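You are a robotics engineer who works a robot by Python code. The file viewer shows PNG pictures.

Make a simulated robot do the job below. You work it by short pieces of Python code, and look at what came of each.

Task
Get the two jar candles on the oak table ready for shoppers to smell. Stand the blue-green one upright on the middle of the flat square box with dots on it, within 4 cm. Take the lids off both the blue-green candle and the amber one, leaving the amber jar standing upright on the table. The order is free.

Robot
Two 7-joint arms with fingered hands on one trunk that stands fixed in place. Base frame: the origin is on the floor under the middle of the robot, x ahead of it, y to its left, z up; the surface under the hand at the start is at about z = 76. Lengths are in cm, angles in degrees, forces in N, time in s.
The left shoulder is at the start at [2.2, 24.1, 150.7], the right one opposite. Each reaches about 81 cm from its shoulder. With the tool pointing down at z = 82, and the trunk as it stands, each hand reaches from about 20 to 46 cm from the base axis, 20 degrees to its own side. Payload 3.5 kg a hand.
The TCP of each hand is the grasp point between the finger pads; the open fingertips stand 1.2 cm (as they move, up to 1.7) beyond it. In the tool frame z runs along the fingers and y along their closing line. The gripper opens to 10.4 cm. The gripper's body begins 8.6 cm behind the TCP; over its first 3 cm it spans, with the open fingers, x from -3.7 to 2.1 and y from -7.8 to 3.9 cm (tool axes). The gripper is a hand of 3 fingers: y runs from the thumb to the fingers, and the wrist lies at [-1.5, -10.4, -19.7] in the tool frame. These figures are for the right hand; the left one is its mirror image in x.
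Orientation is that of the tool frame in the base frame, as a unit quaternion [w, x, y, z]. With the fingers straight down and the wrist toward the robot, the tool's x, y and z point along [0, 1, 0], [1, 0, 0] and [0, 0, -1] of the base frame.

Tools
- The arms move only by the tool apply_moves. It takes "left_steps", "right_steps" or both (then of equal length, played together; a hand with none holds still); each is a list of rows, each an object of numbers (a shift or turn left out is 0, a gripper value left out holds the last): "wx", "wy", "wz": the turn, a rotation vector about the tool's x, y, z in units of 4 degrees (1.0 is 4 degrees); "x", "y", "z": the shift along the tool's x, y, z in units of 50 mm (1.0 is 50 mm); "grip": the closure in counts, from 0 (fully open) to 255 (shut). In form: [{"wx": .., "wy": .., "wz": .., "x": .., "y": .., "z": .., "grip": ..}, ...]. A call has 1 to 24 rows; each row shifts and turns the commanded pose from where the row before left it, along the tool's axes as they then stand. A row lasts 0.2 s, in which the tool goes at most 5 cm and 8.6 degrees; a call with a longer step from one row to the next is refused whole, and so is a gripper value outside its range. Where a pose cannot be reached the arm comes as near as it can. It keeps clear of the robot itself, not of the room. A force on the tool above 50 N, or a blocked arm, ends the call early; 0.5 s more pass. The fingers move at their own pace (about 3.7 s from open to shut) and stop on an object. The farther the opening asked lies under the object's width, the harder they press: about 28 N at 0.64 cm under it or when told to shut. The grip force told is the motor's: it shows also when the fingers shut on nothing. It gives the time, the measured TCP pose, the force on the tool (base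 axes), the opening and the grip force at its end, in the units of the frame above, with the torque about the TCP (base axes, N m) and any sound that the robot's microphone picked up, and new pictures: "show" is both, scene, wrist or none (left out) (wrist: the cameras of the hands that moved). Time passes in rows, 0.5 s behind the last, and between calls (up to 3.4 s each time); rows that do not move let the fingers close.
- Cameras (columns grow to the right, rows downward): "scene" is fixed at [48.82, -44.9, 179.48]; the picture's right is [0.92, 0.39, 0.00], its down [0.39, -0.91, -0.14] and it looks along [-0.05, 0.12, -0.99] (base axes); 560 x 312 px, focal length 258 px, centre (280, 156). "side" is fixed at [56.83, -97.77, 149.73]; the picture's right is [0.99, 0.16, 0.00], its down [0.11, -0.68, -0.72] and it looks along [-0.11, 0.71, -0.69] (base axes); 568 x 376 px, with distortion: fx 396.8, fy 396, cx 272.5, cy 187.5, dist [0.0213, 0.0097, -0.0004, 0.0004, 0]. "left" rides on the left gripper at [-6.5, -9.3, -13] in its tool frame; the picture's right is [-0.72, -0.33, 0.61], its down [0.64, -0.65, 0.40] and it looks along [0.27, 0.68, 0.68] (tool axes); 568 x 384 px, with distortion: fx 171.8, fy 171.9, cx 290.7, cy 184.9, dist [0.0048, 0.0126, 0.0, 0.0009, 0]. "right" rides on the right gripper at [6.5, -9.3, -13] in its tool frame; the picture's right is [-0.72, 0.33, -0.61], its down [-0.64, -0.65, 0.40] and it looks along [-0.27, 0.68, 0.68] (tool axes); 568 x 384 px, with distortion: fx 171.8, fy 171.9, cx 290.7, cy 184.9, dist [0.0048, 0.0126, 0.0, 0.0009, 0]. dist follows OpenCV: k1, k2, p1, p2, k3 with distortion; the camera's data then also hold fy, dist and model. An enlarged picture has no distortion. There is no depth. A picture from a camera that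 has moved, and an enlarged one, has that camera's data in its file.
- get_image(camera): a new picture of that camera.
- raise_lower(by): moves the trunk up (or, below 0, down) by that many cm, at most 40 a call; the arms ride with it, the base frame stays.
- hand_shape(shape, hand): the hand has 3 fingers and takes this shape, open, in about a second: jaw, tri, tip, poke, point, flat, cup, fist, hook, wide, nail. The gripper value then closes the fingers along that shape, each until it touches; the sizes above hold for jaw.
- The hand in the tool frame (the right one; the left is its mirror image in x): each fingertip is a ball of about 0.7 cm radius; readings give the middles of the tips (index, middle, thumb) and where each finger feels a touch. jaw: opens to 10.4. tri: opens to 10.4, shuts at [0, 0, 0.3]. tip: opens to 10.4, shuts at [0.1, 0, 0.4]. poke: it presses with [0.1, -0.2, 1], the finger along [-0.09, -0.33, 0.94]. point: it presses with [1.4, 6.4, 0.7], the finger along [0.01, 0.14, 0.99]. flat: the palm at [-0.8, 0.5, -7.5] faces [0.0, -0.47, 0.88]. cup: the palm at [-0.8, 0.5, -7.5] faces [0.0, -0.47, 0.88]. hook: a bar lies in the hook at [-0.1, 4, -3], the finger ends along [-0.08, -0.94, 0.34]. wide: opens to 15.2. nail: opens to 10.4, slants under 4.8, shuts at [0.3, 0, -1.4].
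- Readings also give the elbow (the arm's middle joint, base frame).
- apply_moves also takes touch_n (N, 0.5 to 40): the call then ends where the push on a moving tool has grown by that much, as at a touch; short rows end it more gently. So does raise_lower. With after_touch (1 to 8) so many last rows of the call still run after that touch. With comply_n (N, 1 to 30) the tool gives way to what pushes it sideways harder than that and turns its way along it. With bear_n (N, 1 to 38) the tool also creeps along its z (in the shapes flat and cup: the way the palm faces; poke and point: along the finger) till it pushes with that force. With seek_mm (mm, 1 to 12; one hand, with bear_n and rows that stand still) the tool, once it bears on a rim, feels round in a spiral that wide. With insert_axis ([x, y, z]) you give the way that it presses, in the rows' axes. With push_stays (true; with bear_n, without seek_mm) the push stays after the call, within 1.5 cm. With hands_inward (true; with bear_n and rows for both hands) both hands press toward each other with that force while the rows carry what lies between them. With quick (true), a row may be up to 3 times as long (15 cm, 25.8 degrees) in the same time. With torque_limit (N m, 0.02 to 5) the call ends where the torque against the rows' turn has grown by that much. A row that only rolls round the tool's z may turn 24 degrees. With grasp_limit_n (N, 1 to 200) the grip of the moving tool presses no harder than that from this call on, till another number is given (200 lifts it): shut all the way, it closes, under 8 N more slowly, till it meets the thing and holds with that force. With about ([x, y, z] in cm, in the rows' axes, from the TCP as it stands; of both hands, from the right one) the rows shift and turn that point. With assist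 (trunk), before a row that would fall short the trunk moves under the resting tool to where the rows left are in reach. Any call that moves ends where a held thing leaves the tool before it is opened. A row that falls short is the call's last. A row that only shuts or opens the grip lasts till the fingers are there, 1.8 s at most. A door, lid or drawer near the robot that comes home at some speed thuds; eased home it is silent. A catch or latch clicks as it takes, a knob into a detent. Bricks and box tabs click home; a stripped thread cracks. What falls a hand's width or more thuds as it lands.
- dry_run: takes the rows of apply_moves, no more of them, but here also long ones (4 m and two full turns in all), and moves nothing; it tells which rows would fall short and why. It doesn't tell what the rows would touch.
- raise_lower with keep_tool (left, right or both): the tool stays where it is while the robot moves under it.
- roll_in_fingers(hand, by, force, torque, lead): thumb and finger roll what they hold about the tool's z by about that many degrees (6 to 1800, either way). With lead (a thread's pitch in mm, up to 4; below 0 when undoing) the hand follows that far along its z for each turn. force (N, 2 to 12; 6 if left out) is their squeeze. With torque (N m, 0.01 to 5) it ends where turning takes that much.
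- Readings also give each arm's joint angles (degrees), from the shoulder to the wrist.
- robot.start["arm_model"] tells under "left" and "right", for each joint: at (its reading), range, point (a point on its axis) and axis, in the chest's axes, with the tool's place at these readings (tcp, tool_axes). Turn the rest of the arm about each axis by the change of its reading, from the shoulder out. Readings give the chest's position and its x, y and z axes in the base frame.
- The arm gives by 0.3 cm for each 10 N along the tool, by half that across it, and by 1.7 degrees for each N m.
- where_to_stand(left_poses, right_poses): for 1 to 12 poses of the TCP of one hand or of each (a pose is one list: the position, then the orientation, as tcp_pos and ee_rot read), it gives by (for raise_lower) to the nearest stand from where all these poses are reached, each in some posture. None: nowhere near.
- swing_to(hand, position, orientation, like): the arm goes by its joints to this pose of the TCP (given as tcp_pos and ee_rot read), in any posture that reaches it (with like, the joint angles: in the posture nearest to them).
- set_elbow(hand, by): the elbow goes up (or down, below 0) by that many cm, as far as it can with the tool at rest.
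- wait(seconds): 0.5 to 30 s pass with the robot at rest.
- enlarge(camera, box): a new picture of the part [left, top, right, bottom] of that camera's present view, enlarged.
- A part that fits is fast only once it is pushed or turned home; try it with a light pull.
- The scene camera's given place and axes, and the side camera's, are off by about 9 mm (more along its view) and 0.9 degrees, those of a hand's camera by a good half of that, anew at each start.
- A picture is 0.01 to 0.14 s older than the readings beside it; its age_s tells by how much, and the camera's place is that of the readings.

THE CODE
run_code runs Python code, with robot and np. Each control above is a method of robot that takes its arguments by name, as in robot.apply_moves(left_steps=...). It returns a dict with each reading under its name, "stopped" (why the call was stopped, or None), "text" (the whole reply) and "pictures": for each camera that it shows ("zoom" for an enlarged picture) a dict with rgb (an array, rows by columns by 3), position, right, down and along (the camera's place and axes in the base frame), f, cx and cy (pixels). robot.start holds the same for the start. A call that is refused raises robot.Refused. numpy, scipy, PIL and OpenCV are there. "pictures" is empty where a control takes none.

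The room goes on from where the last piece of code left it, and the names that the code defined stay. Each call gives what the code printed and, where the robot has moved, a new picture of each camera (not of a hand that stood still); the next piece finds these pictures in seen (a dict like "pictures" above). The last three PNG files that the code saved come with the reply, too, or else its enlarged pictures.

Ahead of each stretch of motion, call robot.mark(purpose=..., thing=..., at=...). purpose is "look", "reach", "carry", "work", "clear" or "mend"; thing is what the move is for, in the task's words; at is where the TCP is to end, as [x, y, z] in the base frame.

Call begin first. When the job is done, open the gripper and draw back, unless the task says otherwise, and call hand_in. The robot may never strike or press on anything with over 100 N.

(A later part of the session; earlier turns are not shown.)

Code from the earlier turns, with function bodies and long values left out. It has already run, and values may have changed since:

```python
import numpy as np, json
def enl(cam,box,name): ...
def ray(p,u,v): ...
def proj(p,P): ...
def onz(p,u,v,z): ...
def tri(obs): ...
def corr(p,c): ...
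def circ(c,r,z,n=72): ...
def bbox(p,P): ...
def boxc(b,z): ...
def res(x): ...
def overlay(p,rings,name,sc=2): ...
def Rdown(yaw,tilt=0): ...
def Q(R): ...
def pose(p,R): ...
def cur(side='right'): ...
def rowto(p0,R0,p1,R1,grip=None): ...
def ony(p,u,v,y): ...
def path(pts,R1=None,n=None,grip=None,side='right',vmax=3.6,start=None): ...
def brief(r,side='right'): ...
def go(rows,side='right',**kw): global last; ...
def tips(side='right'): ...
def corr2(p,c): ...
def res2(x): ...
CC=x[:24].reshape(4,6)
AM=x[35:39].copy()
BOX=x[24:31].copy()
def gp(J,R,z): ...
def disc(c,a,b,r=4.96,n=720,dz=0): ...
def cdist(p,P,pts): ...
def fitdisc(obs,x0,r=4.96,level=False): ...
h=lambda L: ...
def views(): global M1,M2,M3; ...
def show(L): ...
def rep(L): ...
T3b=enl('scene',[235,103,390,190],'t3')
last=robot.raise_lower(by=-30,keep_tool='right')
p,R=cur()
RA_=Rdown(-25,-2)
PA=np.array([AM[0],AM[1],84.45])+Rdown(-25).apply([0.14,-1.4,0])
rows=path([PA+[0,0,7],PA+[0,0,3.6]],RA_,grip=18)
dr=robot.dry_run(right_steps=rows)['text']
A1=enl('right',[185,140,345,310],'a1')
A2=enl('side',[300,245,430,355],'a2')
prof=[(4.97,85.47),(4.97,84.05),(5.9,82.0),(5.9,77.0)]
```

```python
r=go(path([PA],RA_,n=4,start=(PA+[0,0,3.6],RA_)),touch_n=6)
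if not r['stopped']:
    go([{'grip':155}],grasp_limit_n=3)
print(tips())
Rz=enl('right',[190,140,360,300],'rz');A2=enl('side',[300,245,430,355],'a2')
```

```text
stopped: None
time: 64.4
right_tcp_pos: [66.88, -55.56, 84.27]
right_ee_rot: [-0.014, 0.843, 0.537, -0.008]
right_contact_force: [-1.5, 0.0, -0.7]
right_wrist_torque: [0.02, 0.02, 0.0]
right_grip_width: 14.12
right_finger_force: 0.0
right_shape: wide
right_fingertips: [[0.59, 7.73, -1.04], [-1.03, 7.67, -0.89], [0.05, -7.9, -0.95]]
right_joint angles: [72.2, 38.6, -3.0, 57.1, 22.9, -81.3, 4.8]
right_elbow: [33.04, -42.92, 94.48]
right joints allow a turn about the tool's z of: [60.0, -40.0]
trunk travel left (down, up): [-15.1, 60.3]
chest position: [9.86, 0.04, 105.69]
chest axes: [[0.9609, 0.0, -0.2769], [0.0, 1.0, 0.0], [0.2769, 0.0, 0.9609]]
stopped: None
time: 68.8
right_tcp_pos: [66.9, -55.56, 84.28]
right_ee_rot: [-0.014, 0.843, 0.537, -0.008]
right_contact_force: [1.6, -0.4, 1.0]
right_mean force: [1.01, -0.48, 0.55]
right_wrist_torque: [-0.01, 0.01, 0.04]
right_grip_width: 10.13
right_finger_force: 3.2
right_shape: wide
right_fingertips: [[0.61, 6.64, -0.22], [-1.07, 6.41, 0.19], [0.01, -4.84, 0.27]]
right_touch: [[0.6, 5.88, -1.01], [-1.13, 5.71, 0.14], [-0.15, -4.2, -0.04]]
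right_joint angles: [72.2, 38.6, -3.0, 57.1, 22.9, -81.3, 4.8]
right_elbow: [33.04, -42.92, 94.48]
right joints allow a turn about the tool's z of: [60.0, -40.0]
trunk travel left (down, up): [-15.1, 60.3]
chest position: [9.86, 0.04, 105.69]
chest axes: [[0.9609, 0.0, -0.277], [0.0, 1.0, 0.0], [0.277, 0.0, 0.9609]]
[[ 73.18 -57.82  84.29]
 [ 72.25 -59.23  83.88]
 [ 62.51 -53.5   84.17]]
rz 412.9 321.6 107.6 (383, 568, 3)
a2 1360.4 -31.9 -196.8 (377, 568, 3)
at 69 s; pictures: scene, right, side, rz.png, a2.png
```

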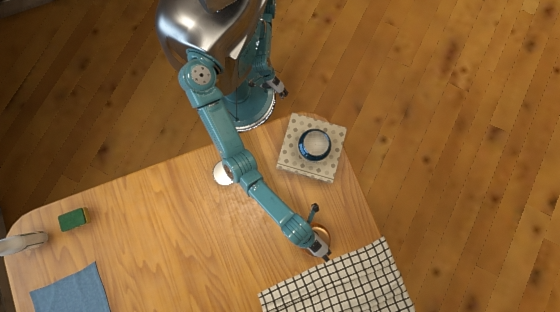

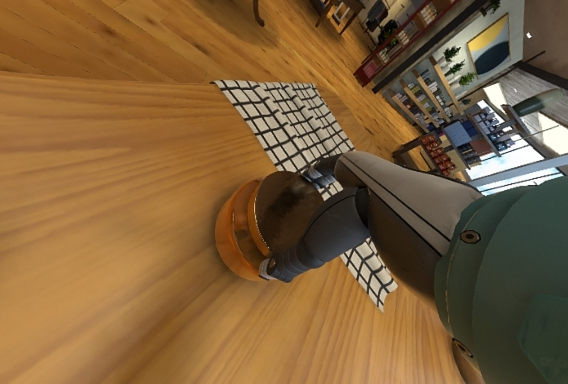

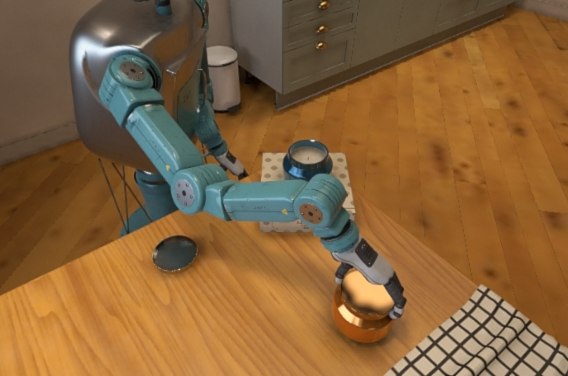

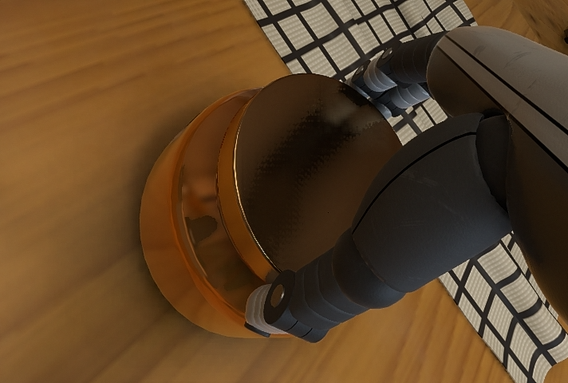

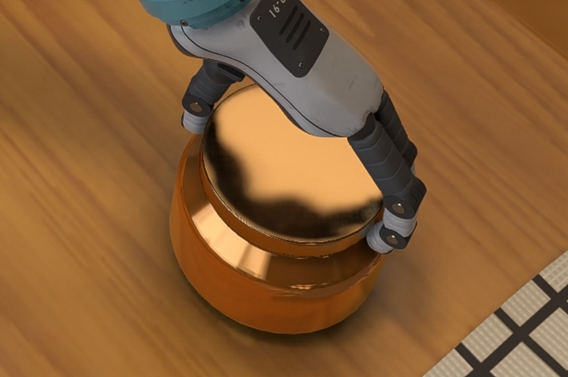

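```python
A2_0=A2
robot.mark(purpose='work',thing='lid of the amber candle',at=[66.9,-55.6,88])
r=go([{'grip':155},{},{}],grasp_limit_n=26);print(tips())
if not r['stopped'] and r['right_fingertips'][2][1]>-5.1:
    p,R=cur()
    go(path([p+[0,0,.7]],n=5)+[{},{}]);print(tips())
Rz=enl('right',[190,140,360,300],'rz');A2=enl('side',[300,245,430,355],'a2')
```

```text
stopped: None
time: 69.5
right_tcp_pos: [66.86, -55.52, 84.3]
right_ee_rot: [-0.015, 0.843, 0.537, -0.009]
right_contact_force: [0.0, 0.9, 1.2]
right_mean force: [0.62, 0.46, 0.96]
right_wrist_torque: [0.0, 0.06, 0.09]
right_grip_width: 9.99
right_finger_force: 26.1
right_shape: wide
right_fingertips: [[0.7, 6.44, -0.1], [-1.21, 6.33, 0.09], [0.04, -4.66, 0.37]]
right_touch: [[0.56, 6.01, -0.78], [-1.16, 5.85, 0.23], [0.0, -4.08, 0.01]]
right_joint angles: [72.3, 38.6, -3.1, 57.1, 23.0, -81.4, 4.8]
right_elbow: [33.04, -42.92, 94.48]
right joints allow a turn about the tool's z of: [60.0, -40.0]
trunk travel left (down, up): [-15.1, 60.3]
chest position: [9.85, 0.06, 105.7]
chest axes: [[0.9609, 0.0, -0.2768], [0.0, 1.0, -0.0002], [0.2768, 0.0002, 0.9609]]
[[ 72.99 -57.61  84.18]
 [ 72.08 -59.29  83.99]
 [ 62.64 -53.51  84.09]]
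stopped: None
time: 71.0
right_tcp_pos: [66.7, -55.56, 84.9]
right_ee_rot: [-0.014, 0.843, 0.537, -0.008]
right_contact_force: [0.4, 0.2, 0.0]
right_mean force: [-0.04, 0.48, -0.22]
right_wrist_torque: [0.0, -0.01, 0.01]
right_grip_width: 7.17
right_finger_force: 25.9
right_shape: wide
right_fingertips: [[0.7, 6.44, -0.1], [-1.11, 6.31, 0.11], [-0.01, -4.61, 0.27]]
right_touch: [[0.61, 5.95, -0.83], [-1.11, 5.97, 0.12], [0.02, -4.14, -0.56]]
right_joint angles: [72.9, 38.7, -3.2, 57.3, 22.9, -82.2, 4.7]
right_elbow: [33.08, -42.89, 94.51]
right joints allow a turn about the tool's z of: [60.0, -40.0]
trunk travel left (down, up): [-15.1, 60.3]
chest position: [9.86, 0.04, 105.69]
chest axes: [[0.9609, 0.0, -0.2769], [0.0, 1.0, 0.0], [0.2769, 0.0, 0.9609]]
heard: pop
[[ 72.83 -57.65  84.79]
 [ 71.94 -59.23  84.59]
 [ 62.51 -53.62  84.78]]
rz 412.9 321.6 107.6 (383, 568, 3)
a2 1360.4 -31.9 -196.8 (377, 568, 3)
at 71 s; pictures: scene, right, side, rz.png, a2.png
```

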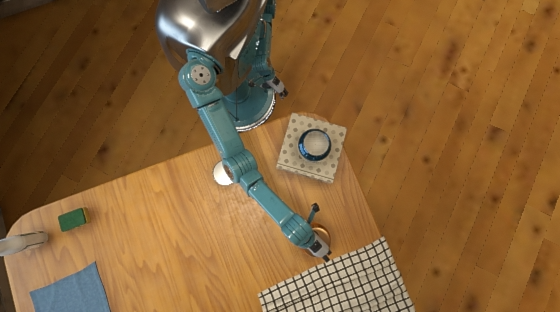

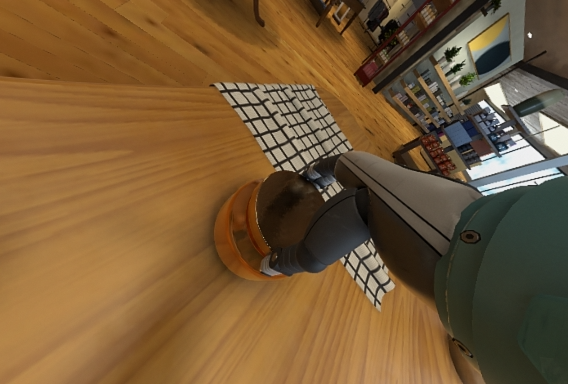

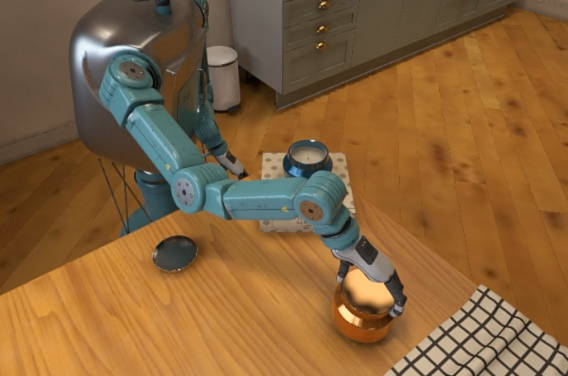

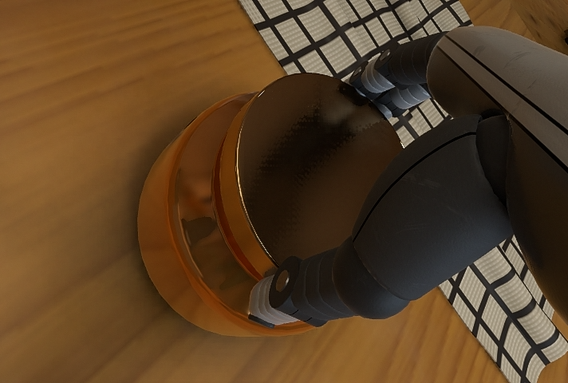

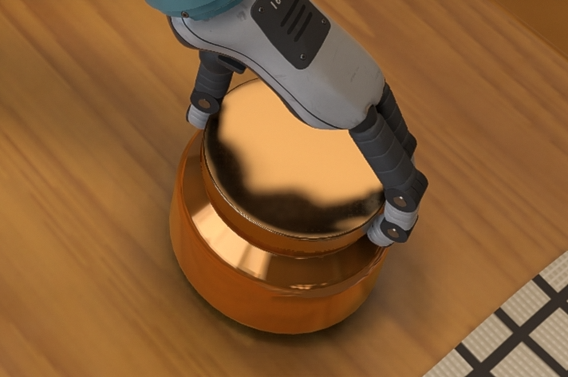

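```python
p,R=cur()
r=go(path([p+[0,0,2.2]],n=5))
okk=(not r['stopped']) and r['right_finger_force']>15 and -5.2<r['right_fingertips'][2][1]<-4 and r['right_contact_force'][2]>-3
if okk:
    RL=Rdown(-40,-2);PL=np.array([54.5,-68,77.2])+Rdown(-40).apply([.14,-.95,0])
    p,R=cur();dh=PL-p;dh[2]=0
    rows=path([p+dh*.1+[0,0,1.3],p+dh*.7+[0,0,1.3],[PL[0],PL[1],85],PL+[0,0,1.0]],RL,n=14)
    print(path.X);dr=robot.dry_run(right_steps=rows)['text'];print(dr)
    if 'every row' in dr:
        robot.mark(purpose='carry',thing='lid of the amber candle',at=list(PL))
        r=go(rows)
        if not r['stopped']:
            r=go([{'z':.25/5}]*7,touch_n=2.5)
print(tips())
Rz=enl('right',[190,140,360,300],'rz');A2=enl('side',[220,230,430,375],'a2')
```

```text
stopped: None
time: 72.3
right_tcp_pos: [66.68, -55.5, 87.19]
right_ee_rot: [-0.014, 0.843, 0.537, -0.008]
right_contact_force: [0.0, -0.4, 0.7]
right_wrist_torque: [0.01, -0.02, 0.01]
right_grip_width: 7.17
right_finger_force: 26.1
right_shape: wide
right_fingertips: [[0.7, 6.44, -0.1], [-1.11, 6.31, 0.11], [-0.01, -4.61, 0.27]]
right_touch: [[0.61, 6.01, -0.79], [-1.09, 5.89, 0.13], [-0.02, -4.1, -0.51]]
right_joint angles: [75.6, 39.1, -3.7, 57.4, 22.7, -84.8, 4.4]
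right_elbow: [33.64, -42.94, 95.77]
right joints allow a turn about the tool's z of: [60.0, -40.0]
trunk travel left (down, up): [-15.1, 60.3]
chest position: [9.86, 0.04, 105.69]
chest axes: [[0.9609, 0.0, -0.2769], [0.0, 1.0, 0.0001], [0.2769, 0.0, 0.9609]]
[[ 66.68 -55.5   87.19]
 [ 66.46 -55.7   87.39]
 [ 65.79 -56.32  87.8 ]
 [ 64.69 -57.33  88.18]
 [ 63.25 -58.65  88.42]
 [ 61.57 -60.2   88.49]
 [ 59.72 -61.9   88.38]
 [ 57.83 -63.64  87.93]
 [ 56.04 -65.28  86.97]
 [ 54.78 -66.44  85.19]
 [ 54.2  -66.97  83.04]
 [ 53.97 -67.19  81.1 ]
 [ 53.88 -67.26  79.56]
 [ 53.86 -67.28  78.56]
 [ 53.86 -67.28  78.2 ]]
every row is in reach
right fingertips at the last pose, as now bent (base frame): [[59.3, -70.9, 78.0], [58.0, -72.2, 77.9], [50.3, -64.3, 78.1]]
stopped: None
time: 75.4
right_tcp_pos: [53.83, -67.23, 78.33]
right_ee_rot: [-0.018, 0.905, 0.425, -0.01]
right_contact_force: [-0.5, -0.2, -0.3]
right_wrist_torque: [-0.01, -0.01, -0.02]
right_grip_width: 7.18
right_finger_force: 25.7
right_shape: wide
right_fingertips: [[0.7, 6.44, -0.1], [-1.11, 6.31, 0.11], [-0.01, -4.61, 0.27]]
right_touch: [[0.59, 6.09, -0.81], [-0.99, 5.95, 0.24], [-0.05, -4.1, -0.48]]
right_joint angles: [44.5, 49.2, 17.6, 68.0, 26.8, -79.0, 8.6]
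right_elbow: [23.35, -47.44, 89.79]
right joints allow a turn about the tool's z of: [80.0, -50.0]
trunk travel left (down, up): [-15.1, 60.3]
chest position: [9.86, 0.04, 105.69]
chest axes: [[0.9609, 0.0, -0.277], [0.0, 1.0, 0.0], [0.277, 0.0, 0.9609]]
stopped: stopped in row 7 (right hand): the force on the tool changed by as much as was asked; the commanded pose now lies on the row's line, as far along as the tool got
time: 77.2
right_tcp_pos: [53.98, -67.23, 77.05]
right_ee_rot: [-0.017, 0.905, 0.425, -0.008]
right_contact_force: [0.3, -0.5, -0.2]
right_wrist_torque: [-0.04, -0.04, 0.04]
right_grip_width: 7.19
right_finger_force: 26.3
right_shape: wide
right_fingertips: [[0.55, 6.56, -0.12], [-1.12, 6.33, 0.11], [0.0, -4.45, 0.39]]
right_touch: [[0.52, 6.13, -0.82], [-1.14, 6.03, 0.19], [0.02, -4.09, -0.46]]
right_joint angles: [43.6, 48.6, 17.8, 67.3, 26.6, -77.0, 8.5]
right_elbow: [23.23, -47.24, 89.39]
right joints allow a turn about the tool's z of: [80.0, -50.0]
trunk travel left (down, up): [-15.1, 60.3]
chest position: [9.86, 0.04, 105.69]
chest axes: [[0.9609, 0.0, -0.2769], [0.0, 1.0, 0.0], [0.2769, 0.0, 0.9609]]
stopped in row 7 (right hand): the force on the tool changed by as much as was asked; the commanded pose now lies on the row's line, as far along as the tool got
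[[ 59.38 -71.    76.92]
 [ 58.13 -72.13  76.7 ]
 [ 50.55 -64.38  76.83]]
rz 412.9 321.6 107.6 (383, 568, 3)
a2 1034.0 148.0 -110.8 (377, 568, 3)
at 77 s; pictures: scene, right, side, rz.png, a2.png
```

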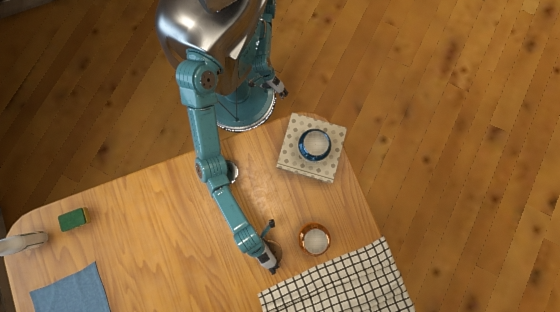

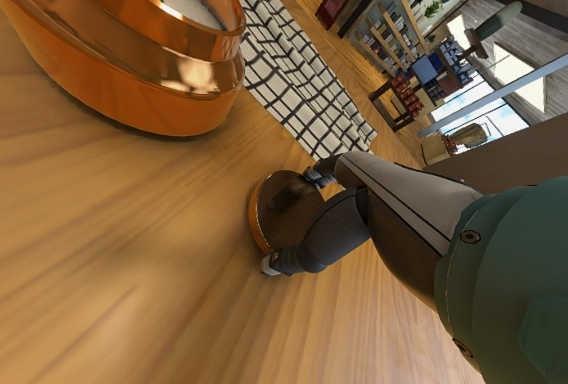

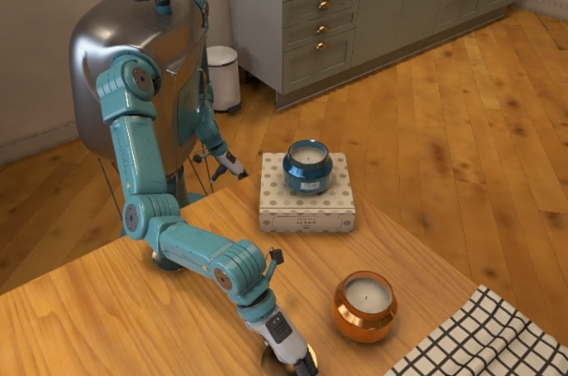

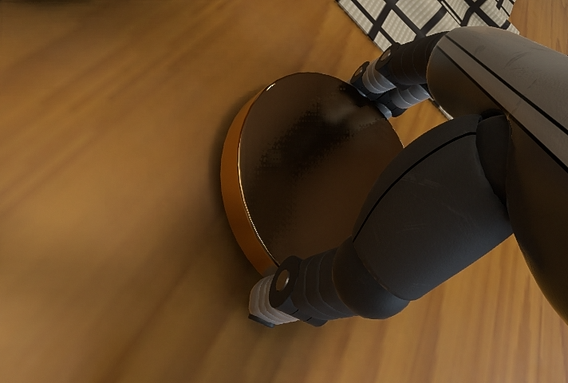

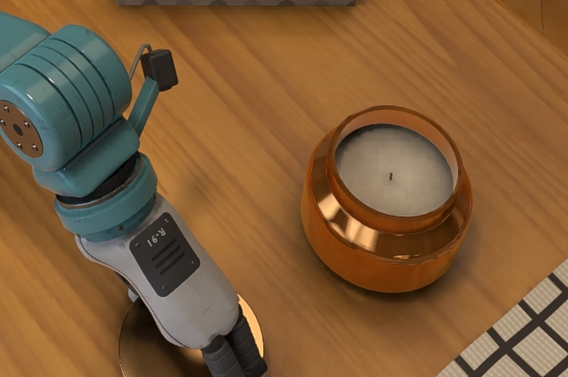

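```python
p,R=cur();PE=np.array([50.5,-64.5,92])
robot.mark(purpose='clear',thing='lid of the amber candle',at=list(PE))
rows=[{'grip':45}]+path([p+[0,0,8],PE])
dr=robot.dry_run(right_steps=rows)['text'];print(dr)
if 'every row' in dr: go(rows)
F1=enl('side',[130,130,430,376],'f1');F2=enl('scene',[170,100,390,290],'f2');F3=enl('right',[60,60,400,330],'f3')
```

```text
every row is in reach
right fingertips at the last pose, as now bent (base frame): [[55.8, -68.2, 91.9], [54.6, -69.5, 91.7], [46.9, -61.6, 92.0]]
stopped: None
time: 80.3
right_tcp_pos: [50.41, -64.3, 91.97]
right_ee_rot: [-0.017, 0.906, 0.424, -0.008]
right_contact_force: [0.1, 0.1, 0.0]
right_wrist_torque: [-0.01, -0.01, -0.03]
right_grip_width: 12.69
right_finger_force: 0.0
right_shape: wide
right_fingertips: [[0.61, 6.95, -0.33], [-1.13, 6.95, -0.26], [-0.04, -7.14, -0.44]]
right_joint angles: [51.1, 56.6, 18.8, 84.2, 31.0, -101.8, 12.7]
right_elbow: [23.05, -49.49, 93.66]
right joints allow a turn about the tool's z of: [50.0, -70.0]
trunk travel left (down, up): [-15.1, 60.3]
chest position: [9.86, 0.04, 105.69]
chest axes: [[0.9609, 0.0, -0.277], [0.0, 1.0, 0.0], [0.277, 0.0, 0.9609]]
f1 608.4 272.7 88.1 (377, 568, 3)
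f2 424.4 280.0 92.0 (312, 560, 3)
f3 246.2 365.0 177.4 (383, 568, 3)
at 80 s; pictures: scene, right, side, f1.png, f2.png, f3.png
```

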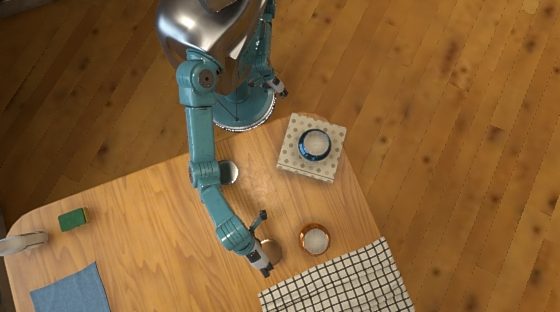

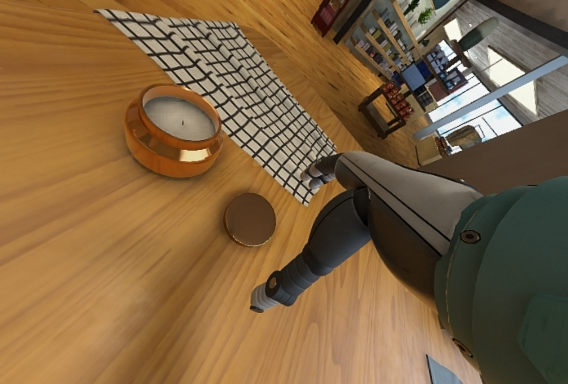

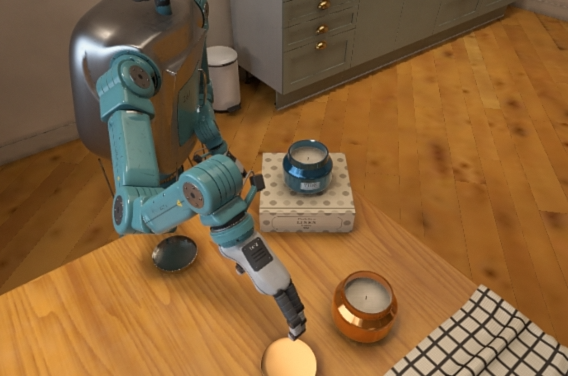

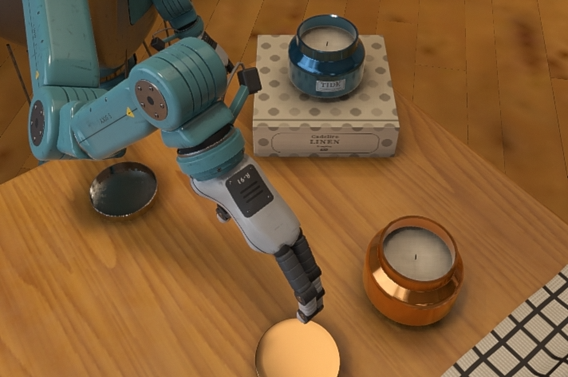

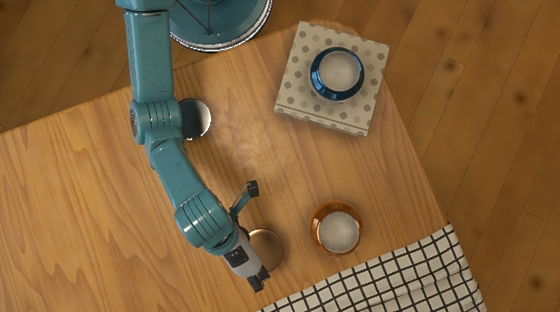

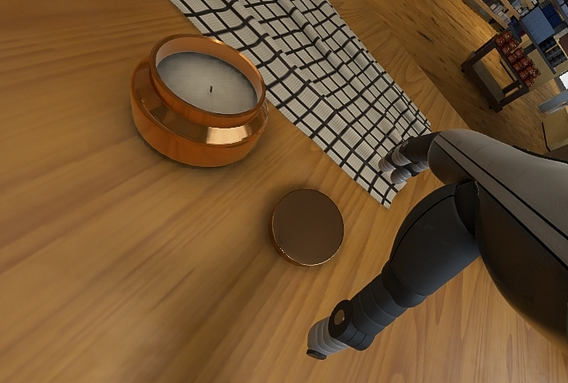

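Request:
hand_in()

```text
Handed in.
```

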